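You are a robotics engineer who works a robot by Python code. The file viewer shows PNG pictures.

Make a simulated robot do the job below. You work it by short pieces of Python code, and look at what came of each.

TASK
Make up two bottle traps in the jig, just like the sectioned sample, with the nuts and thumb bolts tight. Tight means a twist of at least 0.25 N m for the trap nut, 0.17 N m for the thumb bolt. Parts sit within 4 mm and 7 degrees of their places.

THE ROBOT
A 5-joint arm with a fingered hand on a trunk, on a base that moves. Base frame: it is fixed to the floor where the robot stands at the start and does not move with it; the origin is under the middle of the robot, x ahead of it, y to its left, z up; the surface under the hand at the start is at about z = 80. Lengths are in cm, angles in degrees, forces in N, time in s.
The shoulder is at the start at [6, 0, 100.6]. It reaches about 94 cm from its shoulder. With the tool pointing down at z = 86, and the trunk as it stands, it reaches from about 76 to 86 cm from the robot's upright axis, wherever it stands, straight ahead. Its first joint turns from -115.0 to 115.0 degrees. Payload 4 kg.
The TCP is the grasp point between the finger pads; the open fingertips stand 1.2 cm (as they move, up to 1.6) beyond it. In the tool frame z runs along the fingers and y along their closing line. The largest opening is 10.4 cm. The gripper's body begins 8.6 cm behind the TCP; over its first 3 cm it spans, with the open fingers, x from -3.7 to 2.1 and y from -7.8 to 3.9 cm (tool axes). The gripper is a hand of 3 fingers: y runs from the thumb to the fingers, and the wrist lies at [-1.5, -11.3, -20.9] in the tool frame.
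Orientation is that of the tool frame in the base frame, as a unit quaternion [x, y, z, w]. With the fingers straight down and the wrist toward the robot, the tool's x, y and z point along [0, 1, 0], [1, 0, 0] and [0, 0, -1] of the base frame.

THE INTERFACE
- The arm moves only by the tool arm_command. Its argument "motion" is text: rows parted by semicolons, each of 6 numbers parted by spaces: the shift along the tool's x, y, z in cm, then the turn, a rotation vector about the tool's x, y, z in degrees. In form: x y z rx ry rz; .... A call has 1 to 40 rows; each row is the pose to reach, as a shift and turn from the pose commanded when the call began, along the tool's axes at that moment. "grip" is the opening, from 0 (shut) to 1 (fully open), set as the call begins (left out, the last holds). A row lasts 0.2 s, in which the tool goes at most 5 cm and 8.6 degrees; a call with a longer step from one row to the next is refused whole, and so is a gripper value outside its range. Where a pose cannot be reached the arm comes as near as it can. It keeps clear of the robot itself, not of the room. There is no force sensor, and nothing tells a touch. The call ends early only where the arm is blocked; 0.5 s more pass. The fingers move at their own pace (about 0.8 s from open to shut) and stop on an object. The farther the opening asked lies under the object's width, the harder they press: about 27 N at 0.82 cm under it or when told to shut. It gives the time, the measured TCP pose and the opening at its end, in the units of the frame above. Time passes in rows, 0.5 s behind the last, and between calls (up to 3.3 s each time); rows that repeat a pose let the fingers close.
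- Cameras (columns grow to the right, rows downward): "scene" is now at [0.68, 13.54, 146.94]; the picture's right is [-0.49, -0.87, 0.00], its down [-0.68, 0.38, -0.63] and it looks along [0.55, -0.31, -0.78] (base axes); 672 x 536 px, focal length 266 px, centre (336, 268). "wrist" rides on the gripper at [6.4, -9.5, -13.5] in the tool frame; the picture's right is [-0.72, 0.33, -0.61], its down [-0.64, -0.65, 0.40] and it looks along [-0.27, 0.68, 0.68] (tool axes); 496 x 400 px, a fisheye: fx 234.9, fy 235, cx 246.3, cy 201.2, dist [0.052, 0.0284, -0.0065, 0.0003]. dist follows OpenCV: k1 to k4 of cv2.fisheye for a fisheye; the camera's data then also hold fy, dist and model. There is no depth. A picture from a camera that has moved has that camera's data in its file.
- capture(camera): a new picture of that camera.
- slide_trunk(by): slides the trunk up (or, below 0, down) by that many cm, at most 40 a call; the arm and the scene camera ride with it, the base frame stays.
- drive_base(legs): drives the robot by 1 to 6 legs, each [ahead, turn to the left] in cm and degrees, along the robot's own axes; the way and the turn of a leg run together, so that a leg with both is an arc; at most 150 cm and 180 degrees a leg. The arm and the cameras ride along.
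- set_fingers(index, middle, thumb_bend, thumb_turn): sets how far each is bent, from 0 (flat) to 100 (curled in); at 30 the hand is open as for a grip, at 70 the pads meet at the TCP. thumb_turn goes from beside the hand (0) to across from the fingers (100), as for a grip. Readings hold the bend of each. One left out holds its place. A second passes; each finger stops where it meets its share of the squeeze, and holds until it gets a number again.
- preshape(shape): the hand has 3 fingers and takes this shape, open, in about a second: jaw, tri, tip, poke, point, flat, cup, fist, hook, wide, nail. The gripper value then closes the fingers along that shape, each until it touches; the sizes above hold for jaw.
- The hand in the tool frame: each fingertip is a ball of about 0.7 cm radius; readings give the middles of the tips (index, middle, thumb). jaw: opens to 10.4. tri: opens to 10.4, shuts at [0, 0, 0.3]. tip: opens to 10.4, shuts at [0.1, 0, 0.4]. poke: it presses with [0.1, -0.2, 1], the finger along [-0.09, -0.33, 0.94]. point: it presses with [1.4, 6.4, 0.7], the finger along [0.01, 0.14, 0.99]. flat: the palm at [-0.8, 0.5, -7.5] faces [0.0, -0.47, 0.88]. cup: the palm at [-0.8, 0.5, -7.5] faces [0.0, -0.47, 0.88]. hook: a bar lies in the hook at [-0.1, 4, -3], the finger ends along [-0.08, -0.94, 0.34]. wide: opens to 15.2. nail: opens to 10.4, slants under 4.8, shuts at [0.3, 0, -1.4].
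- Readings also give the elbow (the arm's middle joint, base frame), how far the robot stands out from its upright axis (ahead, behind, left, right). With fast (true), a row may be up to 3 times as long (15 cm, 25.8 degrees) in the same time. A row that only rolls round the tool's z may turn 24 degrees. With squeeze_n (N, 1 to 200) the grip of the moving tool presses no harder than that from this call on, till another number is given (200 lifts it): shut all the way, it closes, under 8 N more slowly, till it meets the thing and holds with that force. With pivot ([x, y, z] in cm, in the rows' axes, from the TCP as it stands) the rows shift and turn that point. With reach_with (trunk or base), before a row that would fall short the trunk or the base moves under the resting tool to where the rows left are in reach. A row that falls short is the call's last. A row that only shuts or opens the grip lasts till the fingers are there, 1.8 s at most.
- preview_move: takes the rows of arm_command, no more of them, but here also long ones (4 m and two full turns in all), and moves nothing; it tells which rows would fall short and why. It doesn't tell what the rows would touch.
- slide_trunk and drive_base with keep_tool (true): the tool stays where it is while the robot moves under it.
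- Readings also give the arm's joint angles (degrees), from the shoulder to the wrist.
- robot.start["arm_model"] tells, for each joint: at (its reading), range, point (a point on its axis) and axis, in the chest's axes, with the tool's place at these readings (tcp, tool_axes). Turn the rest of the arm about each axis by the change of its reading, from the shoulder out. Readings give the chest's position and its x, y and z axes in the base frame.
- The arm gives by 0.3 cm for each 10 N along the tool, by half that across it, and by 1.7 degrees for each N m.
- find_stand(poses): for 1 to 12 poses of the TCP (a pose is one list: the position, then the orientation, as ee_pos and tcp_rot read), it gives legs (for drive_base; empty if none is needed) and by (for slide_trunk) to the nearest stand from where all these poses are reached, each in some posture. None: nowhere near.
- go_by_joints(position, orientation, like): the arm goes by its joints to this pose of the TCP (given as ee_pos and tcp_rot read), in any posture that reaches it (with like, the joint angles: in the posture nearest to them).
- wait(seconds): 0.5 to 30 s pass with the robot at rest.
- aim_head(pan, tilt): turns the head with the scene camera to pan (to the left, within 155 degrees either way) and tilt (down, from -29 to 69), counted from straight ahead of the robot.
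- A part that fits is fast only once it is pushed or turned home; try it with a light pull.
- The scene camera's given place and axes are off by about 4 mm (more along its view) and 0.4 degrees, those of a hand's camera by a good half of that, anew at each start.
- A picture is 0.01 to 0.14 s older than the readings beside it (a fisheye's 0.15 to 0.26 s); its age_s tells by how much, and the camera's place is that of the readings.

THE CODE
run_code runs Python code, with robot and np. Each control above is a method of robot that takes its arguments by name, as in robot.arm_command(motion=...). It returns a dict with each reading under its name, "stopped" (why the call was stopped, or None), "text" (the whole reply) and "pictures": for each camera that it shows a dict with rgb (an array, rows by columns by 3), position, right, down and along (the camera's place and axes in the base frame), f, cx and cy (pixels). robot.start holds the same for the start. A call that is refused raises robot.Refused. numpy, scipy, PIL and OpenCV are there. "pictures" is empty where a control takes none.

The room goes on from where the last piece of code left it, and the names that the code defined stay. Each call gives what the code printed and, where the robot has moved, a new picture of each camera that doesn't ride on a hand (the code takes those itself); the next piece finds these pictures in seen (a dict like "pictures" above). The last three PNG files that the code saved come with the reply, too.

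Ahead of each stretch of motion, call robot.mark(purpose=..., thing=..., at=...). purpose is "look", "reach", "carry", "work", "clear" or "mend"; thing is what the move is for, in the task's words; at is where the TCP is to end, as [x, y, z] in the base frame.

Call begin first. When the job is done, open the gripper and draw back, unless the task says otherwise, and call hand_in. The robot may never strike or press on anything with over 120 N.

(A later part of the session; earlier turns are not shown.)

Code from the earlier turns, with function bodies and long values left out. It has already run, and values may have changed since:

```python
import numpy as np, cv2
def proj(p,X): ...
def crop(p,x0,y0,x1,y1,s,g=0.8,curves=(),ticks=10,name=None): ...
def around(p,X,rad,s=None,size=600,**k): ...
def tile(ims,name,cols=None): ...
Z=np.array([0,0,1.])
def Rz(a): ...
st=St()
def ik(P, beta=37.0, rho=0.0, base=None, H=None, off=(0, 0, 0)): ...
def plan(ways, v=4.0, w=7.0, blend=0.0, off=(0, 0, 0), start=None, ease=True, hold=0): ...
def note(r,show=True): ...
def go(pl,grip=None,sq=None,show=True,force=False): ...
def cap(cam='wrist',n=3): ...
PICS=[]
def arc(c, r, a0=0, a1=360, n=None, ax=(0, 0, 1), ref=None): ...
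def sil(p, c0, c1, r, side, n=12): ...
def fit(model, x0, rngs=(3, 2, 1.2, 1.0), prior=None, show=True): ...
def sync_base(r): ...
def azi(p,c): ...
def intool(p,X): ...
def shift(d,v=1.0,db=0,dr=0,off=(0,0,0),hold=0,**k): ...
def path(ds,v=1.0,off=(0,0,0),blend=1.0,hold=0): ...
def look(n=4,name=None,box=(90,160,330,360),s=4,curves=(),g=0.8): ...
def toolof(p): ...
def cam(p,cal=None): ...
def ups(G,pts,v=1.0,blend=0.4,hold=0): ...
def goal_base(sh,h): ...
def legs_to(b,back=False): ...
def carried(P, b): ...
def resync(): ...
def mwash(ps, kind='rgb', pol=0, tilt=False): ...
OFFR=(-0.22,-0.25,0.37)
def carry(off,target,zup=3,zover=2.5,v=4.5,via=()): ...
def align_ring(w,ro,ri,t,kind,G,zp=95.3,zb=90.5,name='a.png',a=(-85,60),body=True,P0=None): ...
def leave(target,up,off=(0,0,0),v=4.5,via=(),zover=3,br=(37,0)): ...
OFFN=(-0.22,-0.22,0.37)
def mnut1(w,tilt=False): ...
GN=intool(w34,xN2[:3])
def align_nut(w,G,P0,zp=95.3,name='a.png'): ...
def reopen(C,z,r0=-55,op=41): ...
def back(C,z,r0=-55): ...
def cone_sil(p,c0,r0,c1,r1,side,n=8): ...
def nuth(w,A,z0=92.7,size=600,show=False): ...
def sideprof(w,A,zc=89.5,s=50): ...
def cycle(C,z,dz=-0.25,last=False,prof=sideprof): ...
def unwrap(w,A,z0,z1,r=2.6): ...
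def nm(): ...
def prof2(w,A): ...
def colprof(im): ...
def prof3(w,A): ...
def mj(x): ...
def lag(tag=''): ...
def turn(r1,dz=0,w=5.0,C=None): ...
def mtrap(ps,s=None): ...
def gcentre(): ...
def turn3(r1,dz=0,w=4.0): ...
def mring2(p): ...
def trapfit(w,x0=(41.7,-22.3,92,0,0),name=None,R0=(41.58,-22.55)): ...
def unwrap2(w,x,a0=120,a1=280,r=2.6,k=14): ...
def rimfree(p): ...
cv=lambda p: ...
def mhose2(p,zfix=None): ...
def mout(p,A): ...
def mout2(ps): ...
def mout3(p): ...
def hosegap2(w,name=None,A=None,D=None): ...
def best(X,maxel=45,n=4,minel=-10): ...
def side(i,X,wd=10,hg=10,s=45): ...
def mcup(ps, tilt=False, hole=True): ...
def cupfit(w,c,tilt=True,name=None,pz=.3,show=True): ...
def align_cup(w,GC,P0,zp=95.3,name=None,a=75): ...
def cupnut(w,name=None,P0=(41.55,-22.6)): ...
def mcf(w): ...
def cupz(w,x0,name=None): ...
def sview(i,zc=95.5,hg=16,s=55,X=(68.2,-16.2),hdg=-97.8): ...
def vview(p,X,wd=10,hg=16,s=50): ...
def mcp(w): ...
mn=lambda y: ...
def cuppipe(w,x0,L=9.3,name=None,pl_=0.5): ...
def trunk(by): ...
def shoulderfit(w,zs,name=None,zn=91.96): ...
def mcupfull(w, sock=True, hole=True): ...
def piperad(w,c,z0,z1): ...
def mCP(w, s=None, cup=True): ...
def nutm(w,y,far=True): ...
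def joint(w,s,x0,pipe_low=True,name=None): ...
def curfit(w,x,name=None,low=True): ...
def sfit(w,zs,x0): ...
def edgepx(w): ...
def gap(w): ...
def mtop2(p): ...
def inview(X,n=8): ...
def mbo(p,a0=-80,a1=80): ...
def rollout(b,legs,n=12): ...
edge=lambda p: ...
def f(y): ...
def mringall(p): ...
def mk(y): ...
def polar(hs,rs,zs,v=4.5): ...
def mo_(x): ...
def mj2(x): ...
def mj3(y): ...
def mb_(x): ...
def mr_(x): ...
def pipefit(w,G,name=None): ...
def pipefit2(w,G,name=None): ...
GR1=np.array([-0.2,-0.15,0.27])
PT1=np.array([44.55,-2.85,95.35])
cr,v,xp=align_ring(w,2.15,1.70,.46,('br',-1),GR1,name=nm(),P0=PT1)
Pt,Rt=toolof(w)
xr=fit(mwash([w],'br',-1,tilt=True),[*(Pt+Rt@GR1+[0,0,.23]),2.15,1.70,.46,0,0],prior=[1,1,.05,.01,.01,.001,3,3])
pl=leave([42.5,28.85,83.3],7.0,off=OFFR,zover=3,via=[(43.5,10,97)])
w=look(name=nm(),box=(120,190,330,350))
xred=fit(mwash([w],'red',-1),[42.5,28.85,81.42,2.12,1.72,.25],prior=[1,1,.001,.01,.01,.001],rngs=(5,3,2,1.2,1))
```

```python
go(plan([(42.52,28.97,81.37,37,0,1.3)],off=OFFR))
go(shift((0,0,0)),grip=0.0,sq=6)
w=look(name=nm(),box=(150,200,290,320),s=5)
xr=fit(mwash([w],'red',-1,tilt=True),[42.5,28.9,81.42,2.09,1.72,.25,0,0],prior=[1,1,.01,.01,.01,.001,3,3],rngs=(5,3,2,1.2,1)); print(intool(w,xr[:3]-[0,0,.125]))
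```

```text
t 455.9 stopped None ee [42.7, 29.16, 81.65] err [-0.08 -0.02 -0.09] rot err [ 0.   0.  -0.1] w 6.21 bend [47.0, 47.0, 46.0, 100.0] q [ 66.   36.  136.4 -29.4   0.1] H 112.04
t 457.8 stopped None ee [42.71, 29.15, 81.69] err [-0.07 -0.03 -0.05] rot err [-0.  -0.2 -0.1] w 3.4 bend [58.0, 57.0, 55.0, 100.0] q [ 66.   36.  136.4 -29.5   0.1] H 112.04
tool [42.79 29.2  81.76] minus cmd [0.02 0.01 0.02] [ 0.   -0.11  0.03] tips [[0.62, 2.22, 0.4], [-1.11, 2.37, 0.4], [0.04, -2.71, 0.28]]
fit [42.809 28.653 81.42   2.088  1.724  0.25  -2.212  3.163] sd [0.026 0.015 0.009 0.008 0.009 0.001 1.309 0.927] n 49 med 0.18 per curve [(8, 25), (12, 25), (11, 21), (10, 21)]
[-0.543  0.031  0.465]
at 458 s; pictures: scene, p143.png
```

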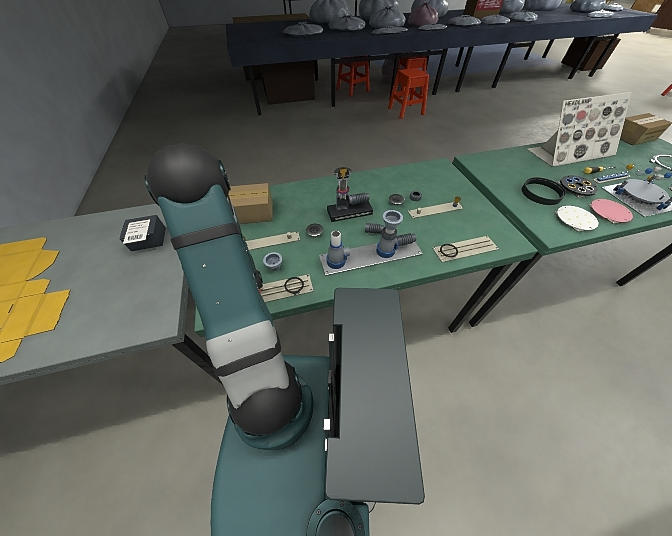

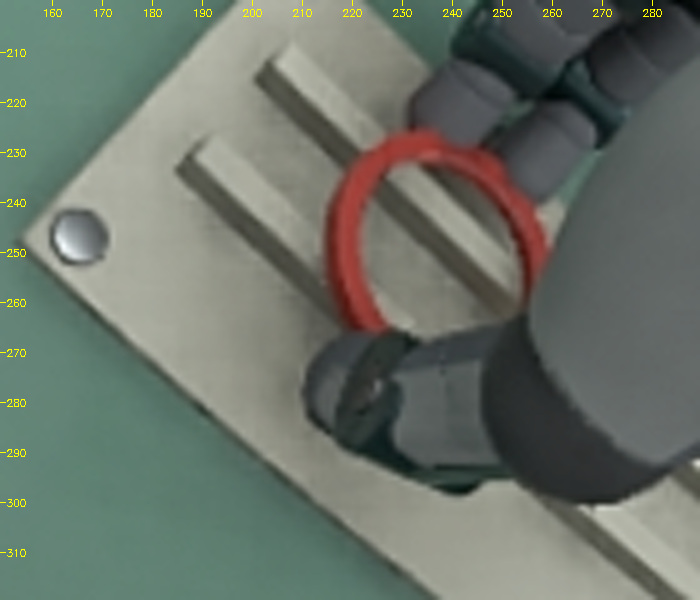

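```python
robot.mark(purpose='carry',thing='red ring',at=[44.7,-2.7,91.6])
GR1=np.array([-0.45,-0.05,0.4])
pl=carry(GR1,[44.57,-2.87,96.15],zup=3,zover=1.5,via=[(42.8,18,92)])
print(len(pl)); go(pl)
w=look()
cr,v,xp=align_ring(w,2.09,1.72,.25,('red',-1),GR1,name=nm(),P0=PT1); print(v)
```

```text
13
t 460.8 stopped None ee [45.01, -2.46, 96.51] err [ 0.13  0.08 -0.04] rot err [-0.1 -0.1  0.1] w 3.39 bend [58.0, 57.0, 55.0, 100.0] q [101.   23.8 114.9   4.3   0. ] H 112.04
tool [44.9  -2.48 96.49] minus cmd [ 0.03  0.05 -0.06] [-0.05  0.01  0.12] tips [[0.62, 2.22, 0.4], [-1.11, 2.37, 0.4], [0.04, -2.71, 0.28]]
fit [44.519 -2.819 96.214  2.146  1.717  0.254  0.035  0.056] sd [0.014 0.017 0.018 0.01  0.006 0.007 0.373 0.726] n 50 med 0.12 per curve [(9, 25), (12, 25), (11, 21), (10, 21)]
fit [44.617 -2.9  ] sd [0.009 0.009] n 47 med 0.18 per curve [(19, 24), (15, 24), (11, 12)]
fit [44.233 -2.804 90.5  ] sd [0.019 0.016 0.001] n 23 med 0.21 per curve [(6, 23), (14, 23)]
ring [44.519 -2.819 96.089] in tool [-0.498 -0.112  0.399] pipe-ring [ 0.099 -0.081]
[ 0.001 -0.001  1.   ]
at 461 s; pictures: scene, p144.png
```

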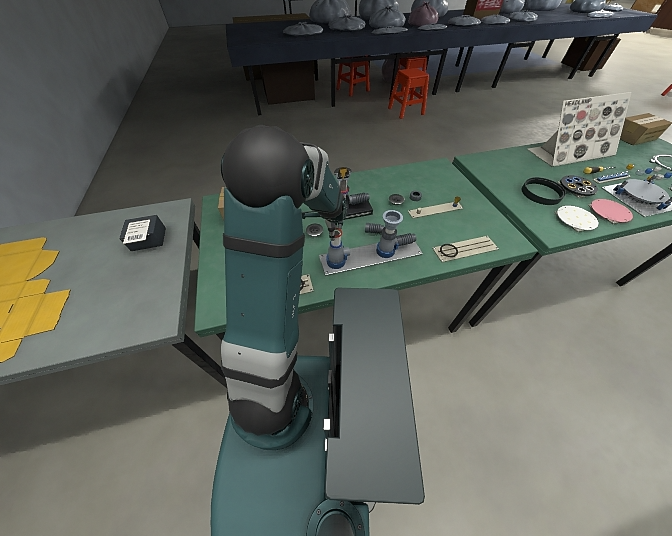

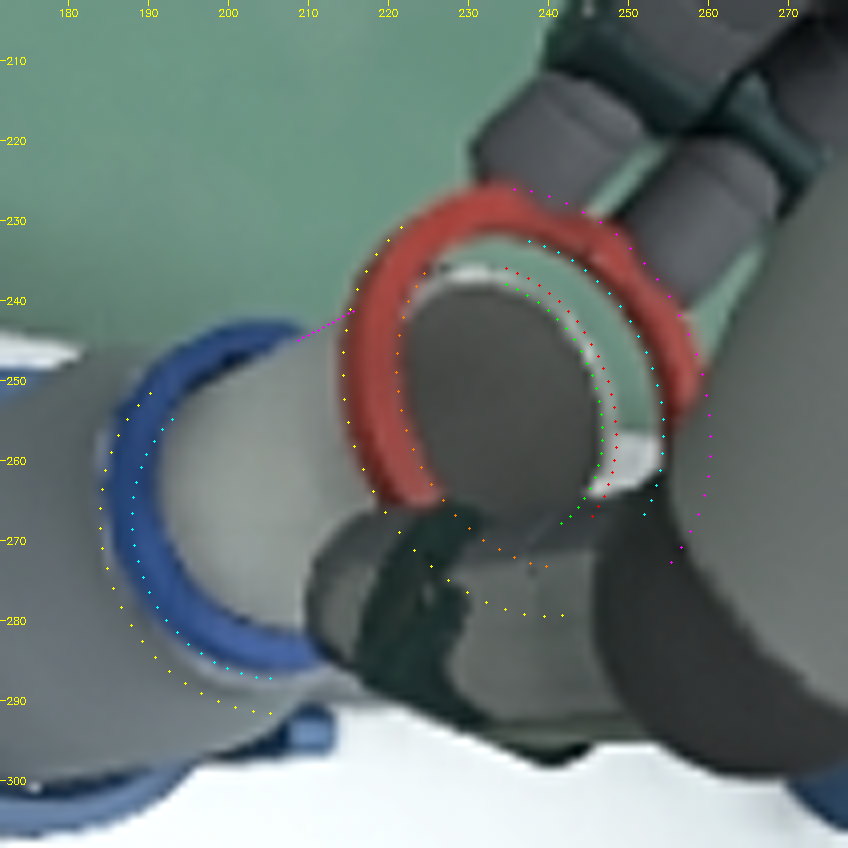

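```python
go(path([(0.09,-0.07,-0.3,0.6),(0.09,-0.07,-1.5,0.9),(0.07,0.0,-4.72,1.5)],off=GR1,blend=0.3)); lag()
w=look(name=nm(),box=(150,200,290,320),s=5)
```

```text
t 462.3 stopped None ee [44.96, -2.6, 91.83] err [ 0.01 -0.06 -0.  ] rot err [-0.2 -0.1  0.1] w 3.39 bend [59.0, 57.0, 56.0, 100.0] q [101.   29.6 115.4  -2.1   0. ] H 112.04
 dq [-0.08 -0.08  0.04 -0.07  0.  ] dP [ 0.01 -0.06 -0.  ] tips [0.62, 2.22, 0.4] [0.04, -2.71, 0.28] w 3.39
tool [44.97 -2.56 91.84] minus cmd [ 0.02 -0.03  0.01] [-0.13 -0.05  0.12] tips [[0.62, 2.22, 0.4], [-1.11, 2.37, 0.4], [0.04, -2.71, 0.28]]
at 462 s; pictures: scene, p145.png
```

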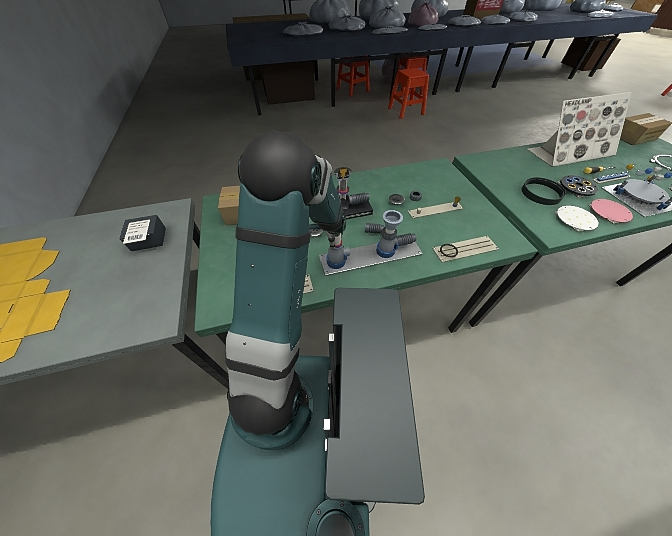

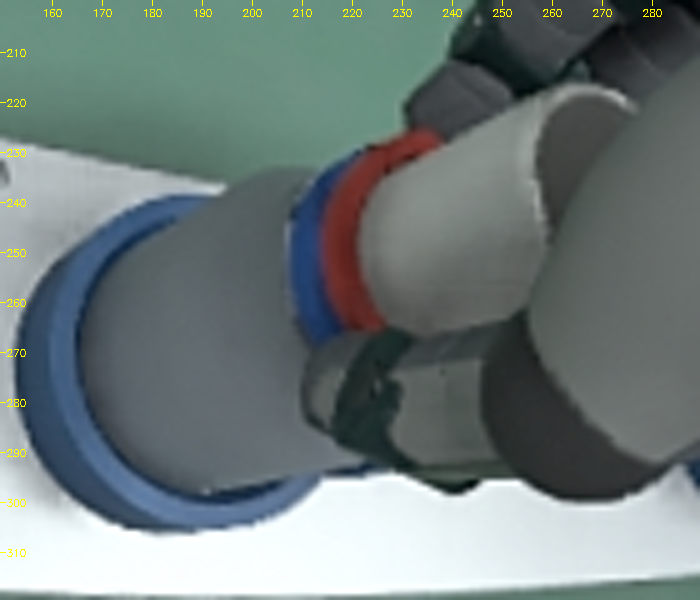

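```python
bM=goal_base((2.0,-14.0),10); print(bM)
legs=legs_to(bM,back=True); print(legs)
ro=rollout(st.base,legs); print(edge(ro).min(), ro[-1])
pts=dict(nutA=(66.1,-52.9,81.5),t1=(44.6,-2.85,92),t2=(41.6,-22.55,100),hose=(53.5,-24.1,82),cup=(52.1,19.1,84.5),k1=(40.3,15.2,81.7),k2=(31.8,-45.1,81.7),s1=(63.15,-1.1,82),s2=(66.95,-42.85,82),b1=(66.3,27.6,84),b2=(53.68,-65.72,84))
for n,p in pts.items():
    k=ik(np.array(p),37,0,base=bM); print(n,k['ok'],k['q'].round(0),round(k['h']))
Pn=carried([52,-42,106],bM); print(Pn)
robot.mark(purpose='clear',thing='red ring',at=list(Pn.round(1)))
go(shift((0,0,0)),grip=0.68,show=False)
c=st.P
pl=plan([(c[0],c[1],99.5,37,0,2.5),(49,8,104,37,0,4.5),(53,28,106,37,0,4.5),(*Pn,37,0,4.5)],blend=3)
print(len(pl),[k['ok'] for k in pl].count(False))
go(pl)
```

```text
[ -3.909 -15.042  10.   ]
[[0, np.float64(23.4)], [np.float64(-38.5), 0], [0, np.float64(-78.0)]]
30.37023482725138 [ -3.915 -15.05    9.97 ]
nutA True [42. 69. 58. 16.  0.] -32
t1 True [ -3.  18. 137. -11.   0.] 13
t2 True [ 24.   0. 141.   2.   0.] -14
hose True [ 23.  42. 118. -17.   0.] -13
cup True [-22.  45. 103.  -5.   0.] 32
k1 True [-26.  39. 126. -23.   0.] 36
k2 True [ 58.  36. 136. -29.   0.] -48
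s1 True [-1. 51. 96. -4.  0.] 11
s2 True [35. 62. 72.  9.  0.] -25
b1 True [-22.  70.  52.  21.   0.] 32
b2 True [56. 63. 66. 14.  0.] -46
[ 51.825  53.354 106.   ]
18 0
t 467.7 stopped None ee [51.88, 53.53, 106.1] err [0.05 0.18 0.1 ] rot err [ 0.  -0.2  0. ] w 7.35 bend [42.0, 43.0, 42.0, 99.0] q [ 40.6  18.4 104.5  19.9   0.1] H 112.04
at 468 s; pictures: scene
```

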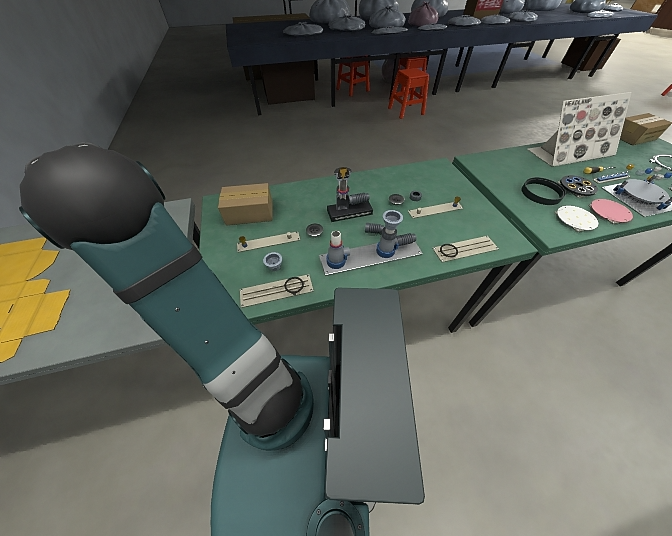

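```python
s=cam(cap('scene',n=4)); around(s,[43,-12,88],20,size=1000,name=nm())
robot.mark(purpose='reach',thing='trap nut',at=[66.3,-52.9,81.6])
r=robot.drive_base(legs=[[float(a),float(b)] for a,b in legs]); print(r['text'])
sync_base(r); resync()
r=robot.aim_head(pan=-20,tilt=52); note(r)
S=cap('scene',n=4); SC_OFF=Rz(-st.base[2])[:2,:2]@(S['position'][:2]-st.base[:2]); print(SC_OFF)
```

```text
t: 474.7
ee_pos: [52.39, -41.42, 106.08]
tcp_rot: [0.868, 0.496, 0.002, 0.001]
gripper_width: 7.35
shape: jaw
bend: [42.0, 43.0, 42.0, 99.0]
fingertips: [[0.59, 4.28, 0.45], [-1.15, 4.2, 0.38], [0.03, -4.34, 0.29]]
joint angles: [40.5, 18.4, 0.0, 104.5, 0.0, 19.9, 0.1]
elbow: [14.25, -20.75, 143.23]
trunk travel left (down, up): [-63.3, 35.7]
robot x, y, heading: [-4.19, -14.85, 10.1]
stands out: [56.1, 28.6, 32.6, 42.4]
chest position: [-3.94, -14.83, 112.14]
chest axes: [[0.9843, 0.1765, -0.0001], [-0.1765, 0.9843, -0.0001], [0.0, 0.0001, 1.0]]
head pan, tilt: [-88.1, 52.1]
base [ -3.874 -14.803  10.166] shoulder [  2.031 -13.744]
t 474.7 stopped None ee [52.39, -41.42, 106.08] err [0.28 0.18 0.08] rot err [ 0.  -0.3  0.1] w 7.35 bend [42.0, 43.0, 42.0, 99.0] q [ 40.5  18.4 104.5  19.9   0.1] H 112.14
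resync [0.14 0.08 0.  ] [-0.01 -0.19  0.11] 0.08
t 476.5 stopped None ee [52.38, -41.45, 106.07] err [0.13 0.07 0.07] rot err [ 0.  -0.1 -0. ] w 7.35 bend [42.0, 43.0, 42.0, 99.0] q [ 40.6  18.4 104.5  19.9   0.1] H 112.14
[ 1.043 14.689]
at 476 s; pictures: scene, p146.png
```

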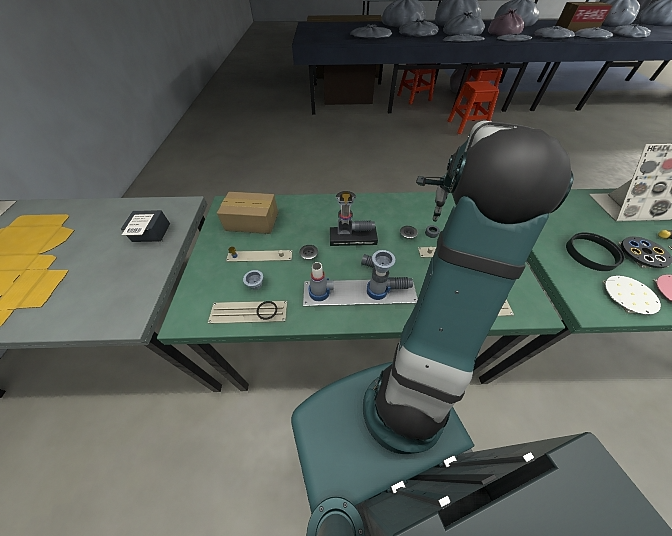

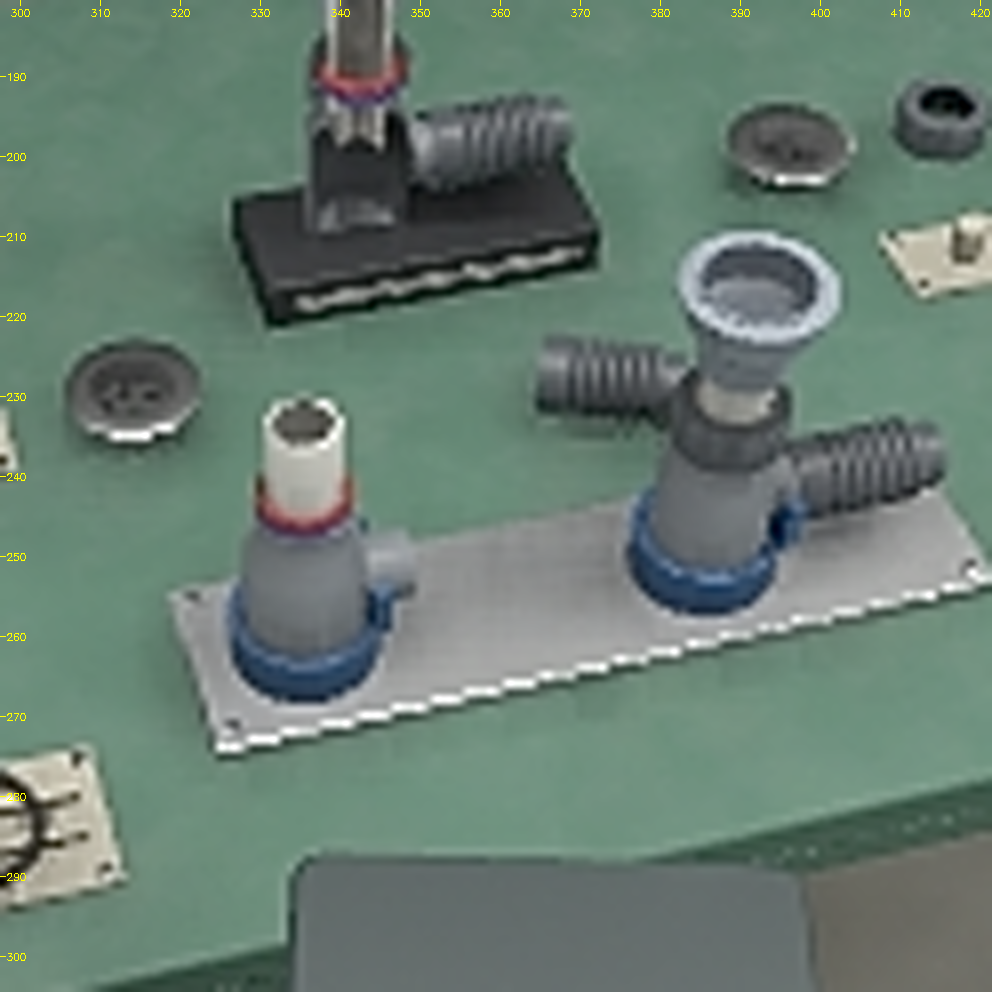

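```python
w=look()
xn=fit(mnut1(w),[66.1,-52.9,82.33,2.603,1.67,2.33],prior=[1,1,.001,.001,.001,.001],rngs=(5,3,2,1.2,1))
pl=plan([(62,-49.5,93,37,0,4.5),(xn[0],xn[1],87,37,0,3.5),(xn[0],xn[1],84.3,37,0,2)],off=OFFN,blend=3)
go(pl)
w=look()
m=mnut1(w); xn=fit(m,[xn[0],xn[1],82.33,2.603,1.67,2.33],prior=[1,1,.001,.001,.001,.001],rngs=(5,3,2,1.2,1)); print(intool(w,xn[:3]))
around(w,xn[:3],8,size=800,name=nm(),curves=[k[1][0] for k in m(xn)])
```

```text
tool [ 52.36 -41.53 106.09] minus cmd [ 0.11 -0.01  0.09] [-0.05  0.01  0.03] tips [[0.59, 4.28, 0.45], [-1.15, 4.2, 0.38], [0.03, -4.34, 0.29]]
fit [ 66.198 -52.826  82.33    2.603   1.67    2.33 ] sd [0.006 0.005 0.    0.    0.001 0.001] n 135 med 0.1 per curve [(26, 26), (60, 60), (20, 20), (23, 23)]
t 479.0 stopped None ee [66.62, -52.92, 84.61] err [ 0.12 -0.16 -0.06] rot err [ 0.  0. -0.] w 7.35 bend [42.0, 43.0, 42.0, 99.0] q [42.4 66.5 57.3 19.3  0. ] H 112.14
tool [ 66.62 -52.84  84.61] minus cmd [ 0.12 -0.08 -0.06] [0.03 0.04 0.01] tips [[0.59, 4.28, 0.45], [-1.15, 4.2, 0.38], [0.03, -4.34, 0.29]]
fit [ 66.109 -52.885  82.33    2.603   1.67    2.33 ] sd [0.007 0.006 0.001 0.001 0.001 0.001] n 99 med 0.19 per curve [(18, 26), (44, 60), (14, 20), (17, 23)]
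[-0.314 -0.404  2.283]
at 479 s; pictures: scene, p147.png
```

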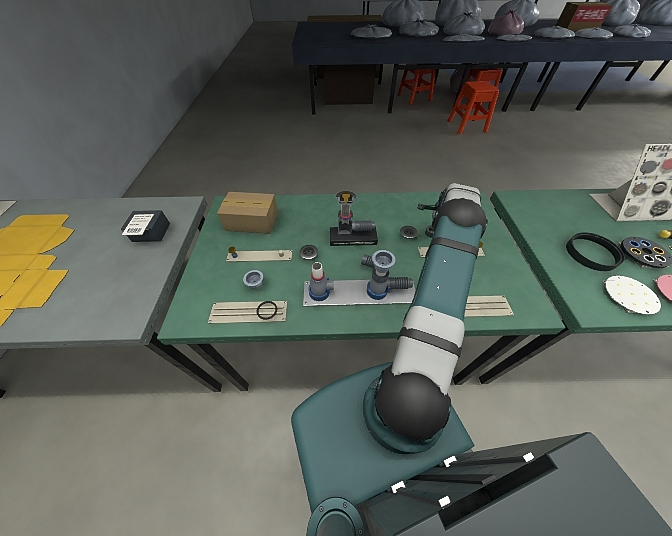

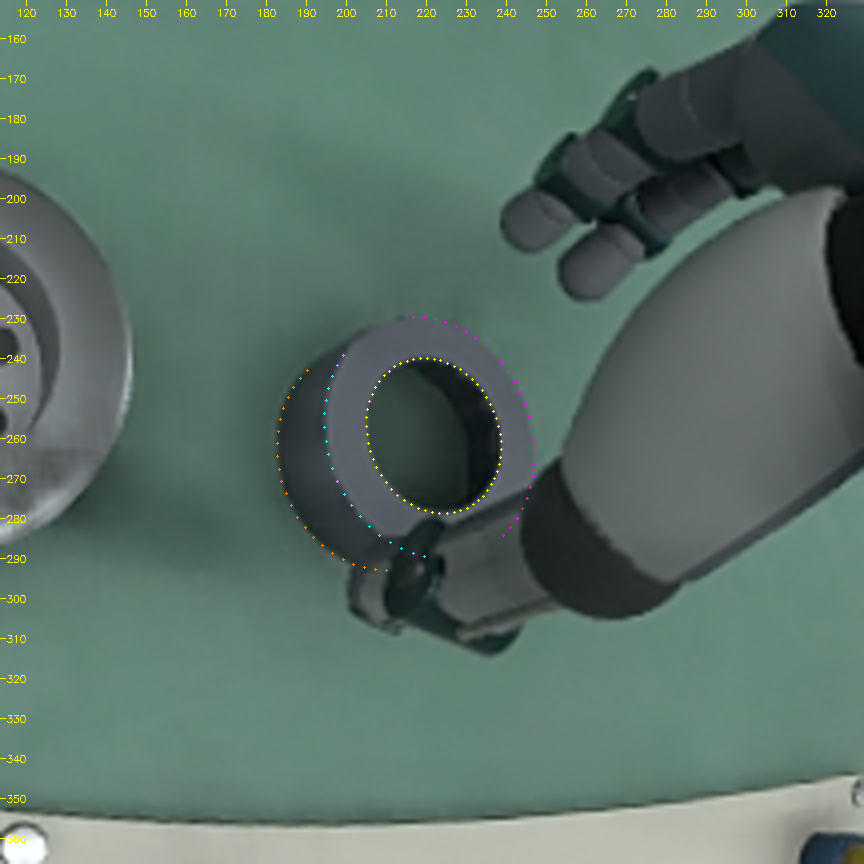

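```python
go(plan([(66.02,-52.85,81.25,37,0,1.5)],off=OFFN))
go(shift((0,0,0)),grip=0.0,sq=10)
w=look()
m=mnut1(w,True); xn=fit(m,[66.1,-52.9,82.33,2.603,1.67,2.33,0,0],prior=[1,1,.01,.001,.001,.001,2,2]); GN1=intool(w,xn[:3]); print(GN1,GN)
around(w,xn[:3],6,size=700,name=nm(),curves=[k[1][0] for k in m(xn)])
```

```text
t 480.4 stopped None ee [66.34, -52.94, 81.63] err [ 0.02 -0.16  0.01] rot err [0.  0.  0.1] w 7.35 bend [42.0, 43.0, 42.0, 99.0] q [42.6 69.5 56.5 17.  -0.1] H 112.14
t 482.1 stopped None ee [66.35, -52.95, 81.64] err [ 0.03 -0.17  0.02] rot err [-0.1 -0.1  0.1] w 4.73 bend [54.0, 54.0, 49.0, 100.0] q [42.6 69.5 56.5 17.  -0.1] H 112.14
tool [ 66.35 -52.87  81.7 ] minus cmd [ 0.02 -0.09  0.08] [-0.05  0.07  0.09] tips [[0.52, 2.72, 0.4], [-1.14, 2.68, 0.36], [-0.04, -3.61, 0.28]]
fit [ 65.89  -52.696  82.325   2.603   1.67    2.33    0.607   0.134] sd [0.004 0.005 0.007 0.001 0.001 0.001 0.162 0.218] n 79 med 0.11 per curve [(11, 26), (34, 60), (12, 20), (14, 23)]
[-0.099 -0.477 -0.624] [-0.275 -0.178 -0.703]
at 482 s; pictures: scene, p148.png
```

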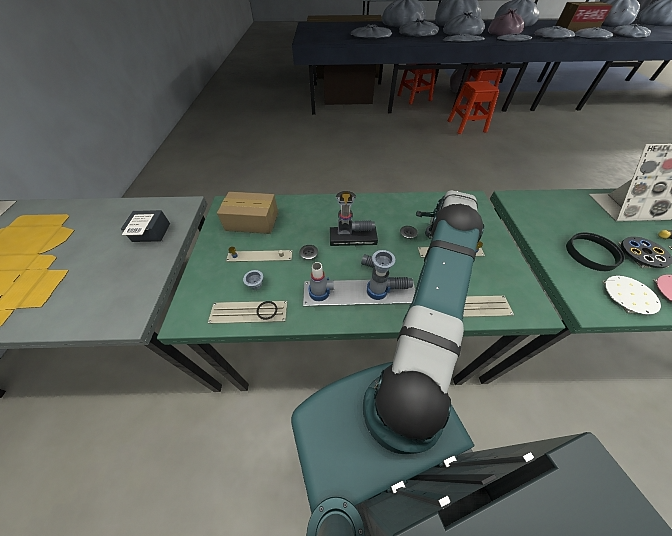

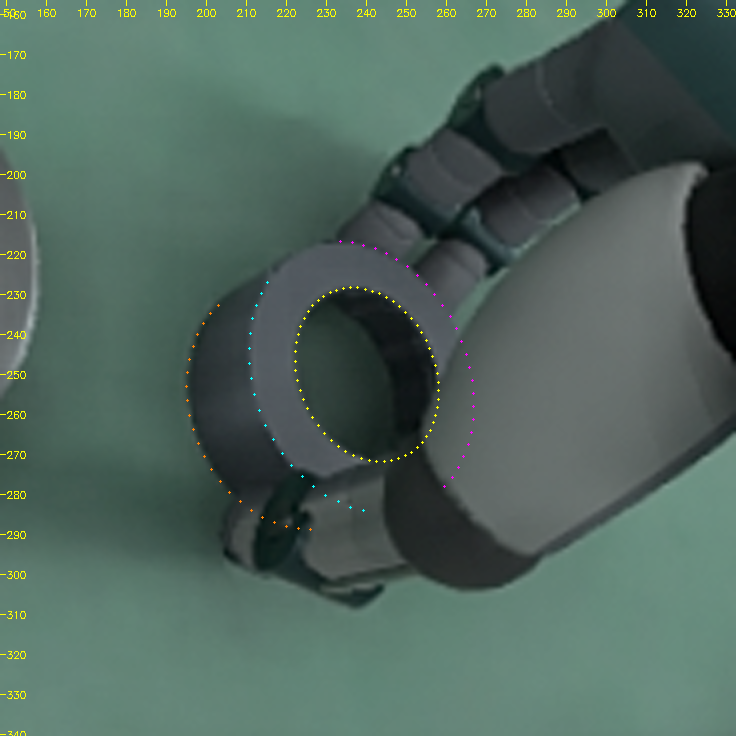

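```python
robot.mark(purpose='carry',thing='trap nut',at=[44.8,-2.6,92.2])
c0=st.P+st.R@GN1
pl=plan([(c0[0],c0[1],c0[2]+3,37,0,2),(59,-38,98,37,0,4.5),(53,-20,103.5,37,0,4.5),(47,-6,101.5,37,0,4.5),(44.5,-2.9,100,37,0,3),(44.5,-2.9,98.4,37,0,1.5)],off=GN1,blend=2.5)
print(len(pl)); go(pl)
w=look(name=nm(),box=(120,190,330,350))
```

```text
19
t 486.3 stopped None ee [44.98, -2.74, 97.8] err [ 0.04 -0.04  0.02] rot err [ 0.  -0.2 -0.2] w 4.5 bend [55.0, 55.0, 53.0, 100.0] q [ -2.2   8.9 134.5  -0.5   0. ] H 112.14
tool [45.06 -2.75 97.86] minus cmd [ 0.12 -0.05  0.08] [-0.01 -0.12 -0.13] tips [[0.52, 2.72, 0.4], [-1.14, 2.68, 0.36], [-0.08, -3.45, 0.39]]
at 486 s; pictures: scene, p149.png
```

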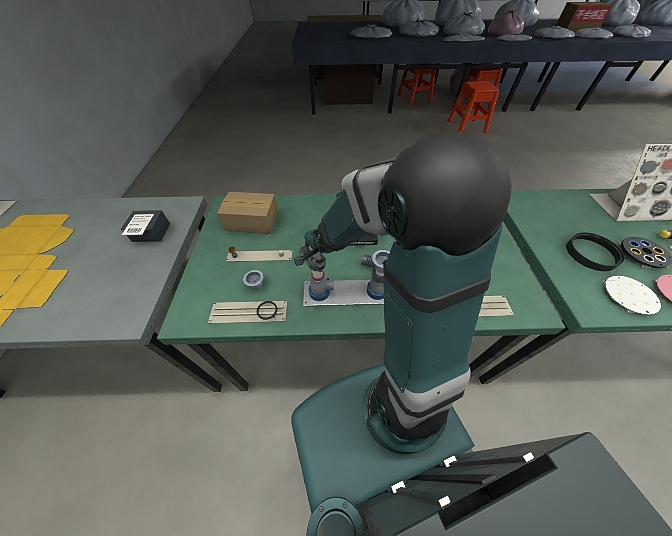

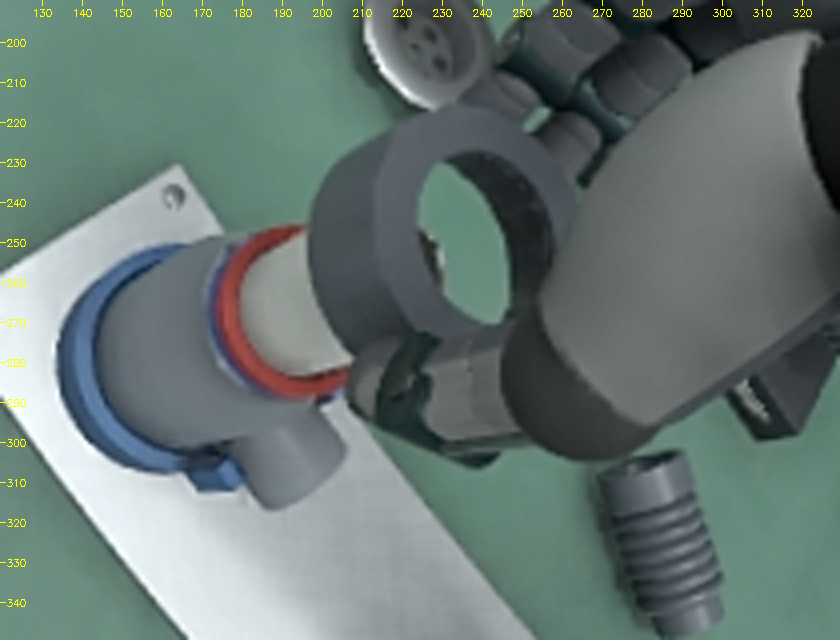

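```python
Pt,Rt=toolof(w)
m=mnut1(w,True); xn=fit(m,[*(Pt+Rt@GN1),2.603,1.67,2.33,0,0],prior=[1,1,.03,.001,.001,.001,2,2]); print(intool(w,xn[:3]))
def mred(x):
    c=np.array([x[0],x[1],91.21]); az=azi(w,c)
    return [(w,arc(c-Z*.25,2.15,az+110,az+250),'red',-1),(w,arc(c,1.72,az+110,az+250),'red',1)]
xq=fit(mred,[44.5,-2.9],prior=[1,1],rngs=(5,3,2,1.2,1))
def mpp(x):
    c=np.array([x[0],x[1],95.35]); az=azi(w,c)
    return [(w,arc(c,1.555,az-35,az+25,n=10),'L',-1)]+[(w,sil(w,c-Z*3.9,c-Z*2.6,1.555,k,6),'rgb',0) for k in (1,-1)]
xp=fit(mpp,xq,prior=[1,1])
around(w,[44.5,-2.9,93],6,size=900,name=nm(),curves=[k[1][0] for k in m(xn)+mred(xq)+mpp(xp)])
```

```text
fit [44.777 -2.953 98.476  2.603  1.67   2.33   2.702  0.787] sd [0.02  0.01  0.025 0.001 0.001 0.001 0.528 0.323] n 67 med 0.18 per curve [(11, 26), (23, 60), (11, 20), (14, 23)]
[-0.139 -0.321 -0.619]
fit [44.596 -2.758] sd [0.004 0.006] n 48 med 0.11 per curve [(23, 23), (23, 23)]
fit [44.567 -2.673] sd [0.023 0.011] n 17 med 0.16 per curve [(7, 10), (2, 6), (6, 6)]
at 486 s; pictures: p150.png
```

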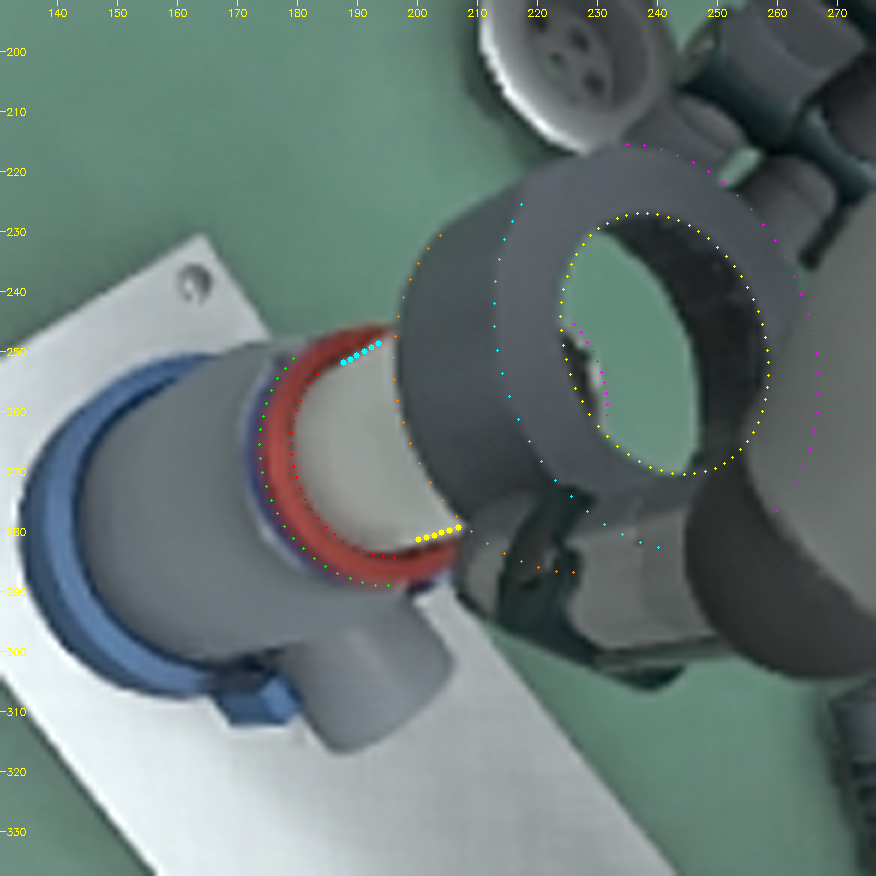

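```python
GN1=intool(w,xn[:3])
go(path([(-0.2,0.27,-0.5,1),(-0.2,0.27,-2.3,1)],off=GN1,blend=0.3))
w=look()
cn,vn,xp=align_nut(w,GN1,[44.57,-2.68],zp=95.35,name=nm()); print(vn)
```

```text
t 487.5 stopped None ee [44.57, -2.45, 95.52] err [-0.17 -0.02  0.04] rot err [ 0.  -0.2  0. ] w 4.45 bend [55.0, 56.0, 52.0, 99.0] q [ -2.7  12.1 135.7  -4.9   0. ] H 112.14
tool [44.7  -2.49 95.52] minus cmd [-0.04 -0.06  0.05] [-0.03 -0.07 -0.02] tips [[0.52, 2.72, 0.4], [-1.14, 2.59, 0.3], [0.12, -3.52, 0.3]]
fit [44.356 -2.615 96.12   1.841  0.039] sd [0.03  0.011 0.042 0.395 0.273] n 61 med 0.16 per curve [(15, 31), (6, 20), (14, 20), (7, 16), (14, 23), (0, 12)]
fit [44.418 -2.84 ] sd [0.004 0.008] n 30 med 0.1 per curve [(16, 24), (12, 24)]
nut in tool [-0.049 -0.366 -0.599] pipe-nut [ 0.063 -0.225] [3.138 3.151 3.158]
[ 0.001 -0.032  0.999]
at 488 s; pictures: scene, p151.png
```

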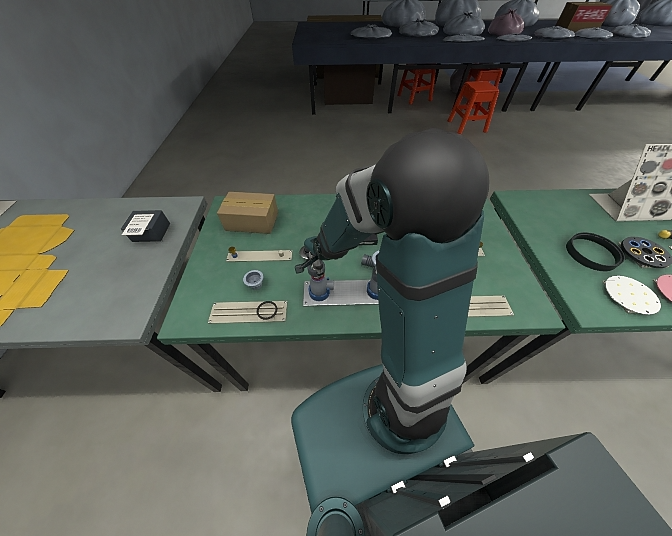

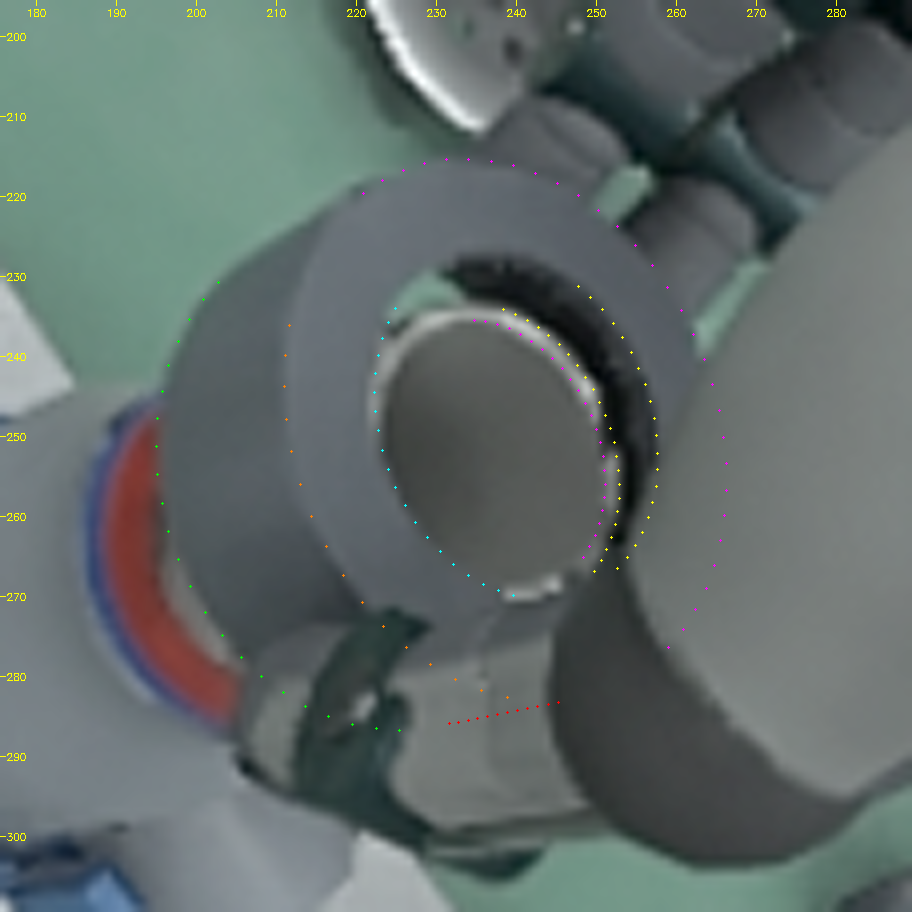

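```python
Pt,Rt=toolof(w); GNd=dict(c=intool(w,cn),v=Rt.T@vn); GN1=GNd['c']
c=st.P+st.R@GN1
go(ups(GNd,[(c[0]+0.07,c[1]-0.23,c[2]-0.33,0.5)]))
w=look()
cn,vn,xp=align_nut(w,GN1,[44.42,-2.84],zp=95.35,name=nm()); print(vn,st.beta,st.rho)
```

```text
t 488.8 stopped None ee [44.74, -2.65, 95.23] err [-0.07  0.01  0.09] rot err [ 0.  -0.1 -0.2] w 4.45 bend [54.0, 56.0, 52.0, 100.0] q [ -2.5  12.7 135.5  -5.   -3.1] H 112.14
tool [44.81 -2.71 95.25] minus cmd [-0.   -0.05  0.11] [ 0.02 -0.13 -0.11] tips [[0.52, 2.72, 0.4], [-1.14, 2.59, 0.3], [0.12, -3.52, 0.3]]
fit [44.248 -2.797 96.16  -1.069  2.004] sd [0.063 0.015 0.081 0.591 0.424] n 56 med 0.2 per curve [(15, 31), (6, 20), (12, 20), (7, 16), (11, 23), (0, 12)]
fit [44.753 -2.961] sd [0.004 0.009] n 29 med 0.1 per curve [(15, 24), (12, 24)]
nut in tool [ 0.037 -0.564 -0.907] pipe-nut [ 0.505 -0.165] [3.319 3.367 2.957]
[0.035 0.019 0.999] 36.731649406057905 -3.0845075982074843
at 489 s; pictures: scene, p152.png
```

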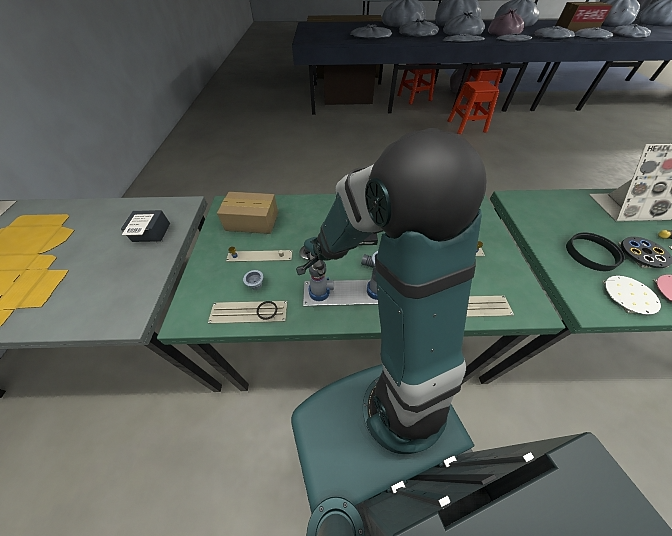

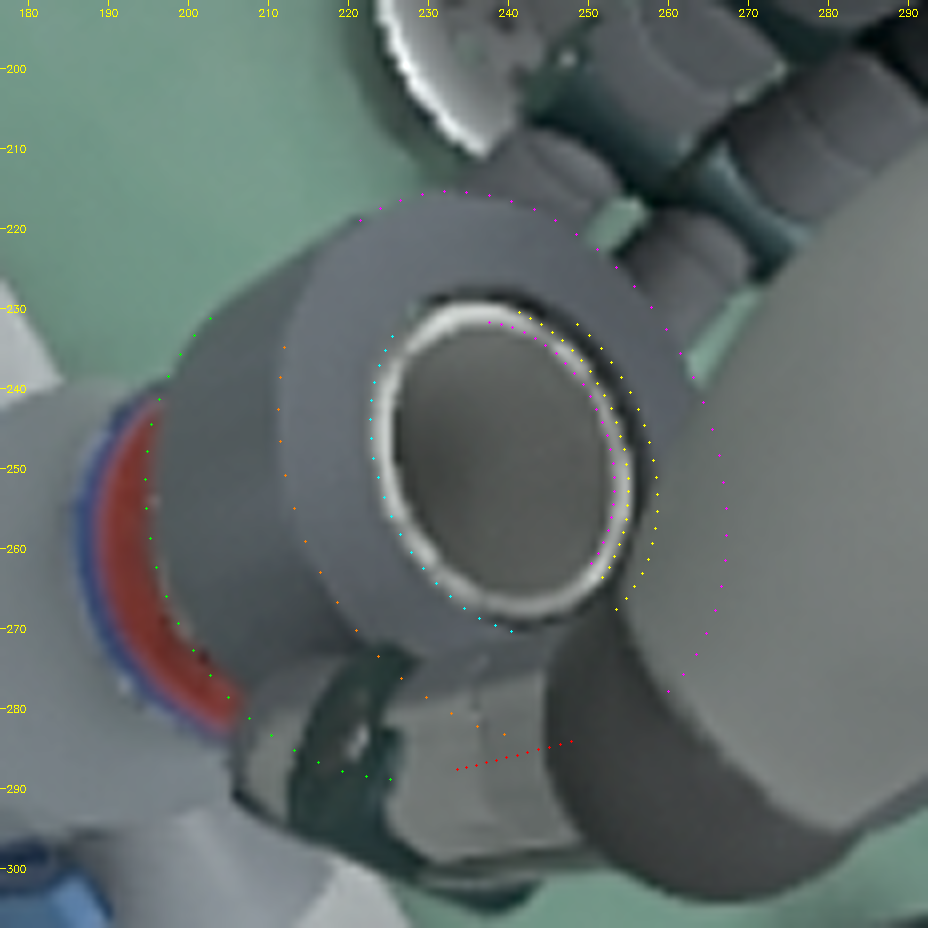

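```python
wprev=cam(PICS[-2]) if PICS[-2]['rgb'].shape[1]==496 else cam(PICS[-3])
for p,lab in ((wprev,'prev'),(w,'now')):
    Pt,Rt=toolof(p)
    def mp(y):
        az=azi(p,y); a=(-90,170) if lab=='prev' else (0,360)
        return [(p,arc(y[:3],1.371,az+a[0],az+a[1],n=40),'L',1),(p,arc(y[:3],1.555,az-80,az+(90 if lab=='prev' else 270),n=40),'L',-1)]
    y=fit(mp,[44.6,-2.9,95.4],prior=[1,1,1])
    y2=fit(mp,[44.6,-2.9,95.35],prior=[1,1,.001],show=False)
    print(lab,'tool',Pt,'pipe free',y,'in tool',intool(p,y),'fixed z',y2,proj(p,y2),'nut px',proj(p,Pt+Rt@GN1),Pt+Rt@GN1)
tile([crop(p,185,210,275,300,8) for p in (wprev,w)],nm())
```

```text
fit [44.734 -2.964 94.987] sd [0.028 0.011 0.032] n 76 med 0.11 per curve [(35, 40), (38, 40)]
prev tool [44.702 -2.486 95.521] pipe free [44.734 -2.964 94.987] in tool [-0.472 -0.076  0.535] fixed z [44.418 -2.855 95.35 ] [[237.43  252.565]] nut px [[241.01  248.241]] [44.356 -2.615 96.12 ]
fit [44.788 -2.986 95.319] sd [0.029 0.009 0.036] n 56 med 0.11 per curve [(28, 40), (25, 40)]
now tool [44.807 -2.714 95.254] pipe free [44.788 -2.986 95.319] in tool [-0.26  -0.09  -0.057] fixed z [44.762 -2.979 95.35 ] [[240.044 248.877]] nut px [[241.01  248.241]] [44.463 -2.838 95.855]
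at 489 s; pictures: p153.png
```

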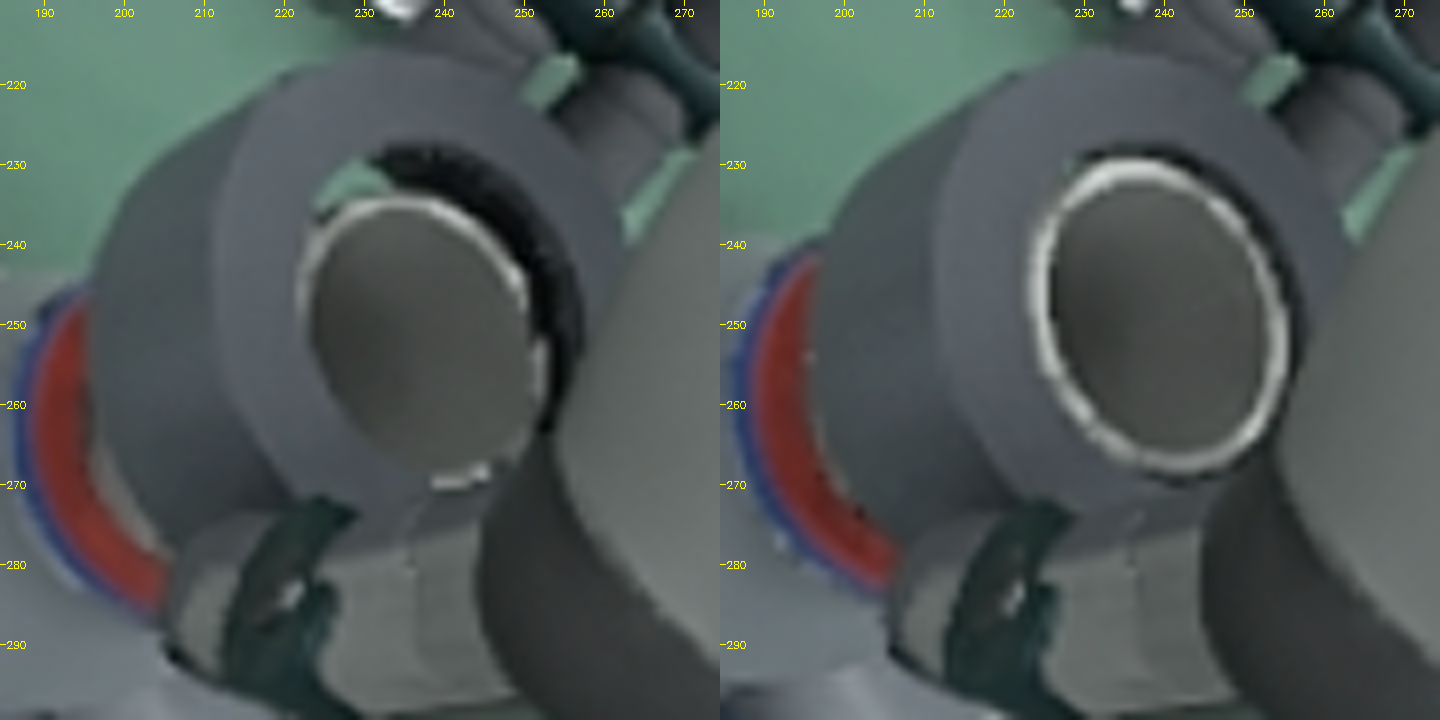

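```python
pics=[cam(P) for P in PICS[-6:] if P['rgb'].shape[1]==496][-3:]
ims=[]
for p in pics:
    def mred(x):
        c=np.array([x[0],x[1],91.21]); az=azi(p,c)
        return [(p,arc(c-Z*.25,2.15,az+130,az+230),'red',-1)]
    xq=fit(mred,[44.55,-2.8],prior=[1,1],rngs=(5,3,2,1.2,1),show=False)
    def mr_(x):
        c=np.array([x[0],x[1],83.3]); az=azi(p,c)
        return [(p,arc(c-Z*2.45,3.63,az+110,az+230),'br',-1)]
    xr=fit(mr_,[44.5,-2.9],prior=[1,1],rngs=(5,3,2,1.2,1),show=False)
    def mbd(x):
        c=np.array([x[0],x[1],83.3]); az=azi(p,c)
        return [(p,arc(c,3.1,az+120,az+230),'br',1)]
    print(toolof(p)[0],'red',xq,'ring',xr)
    ims.append(crop(p,130,205,280,330,4,curves=[k[1][0] for k in mred(xq)+mr_(xr)]))
tile(ims,nm())
```

```text
[45.062 -2.749 97.857] red [44.606 -2.757] ring [44.514 -2.73 ]
[44.702 -2.486 95.521] red [44.467 -2.894] ring [44.368 -2.895]
[44.807 -2.714 95.254] red [44.702 -2.979] ring [44.634 -2.905]
at 489 s; pictures: p154.png
```

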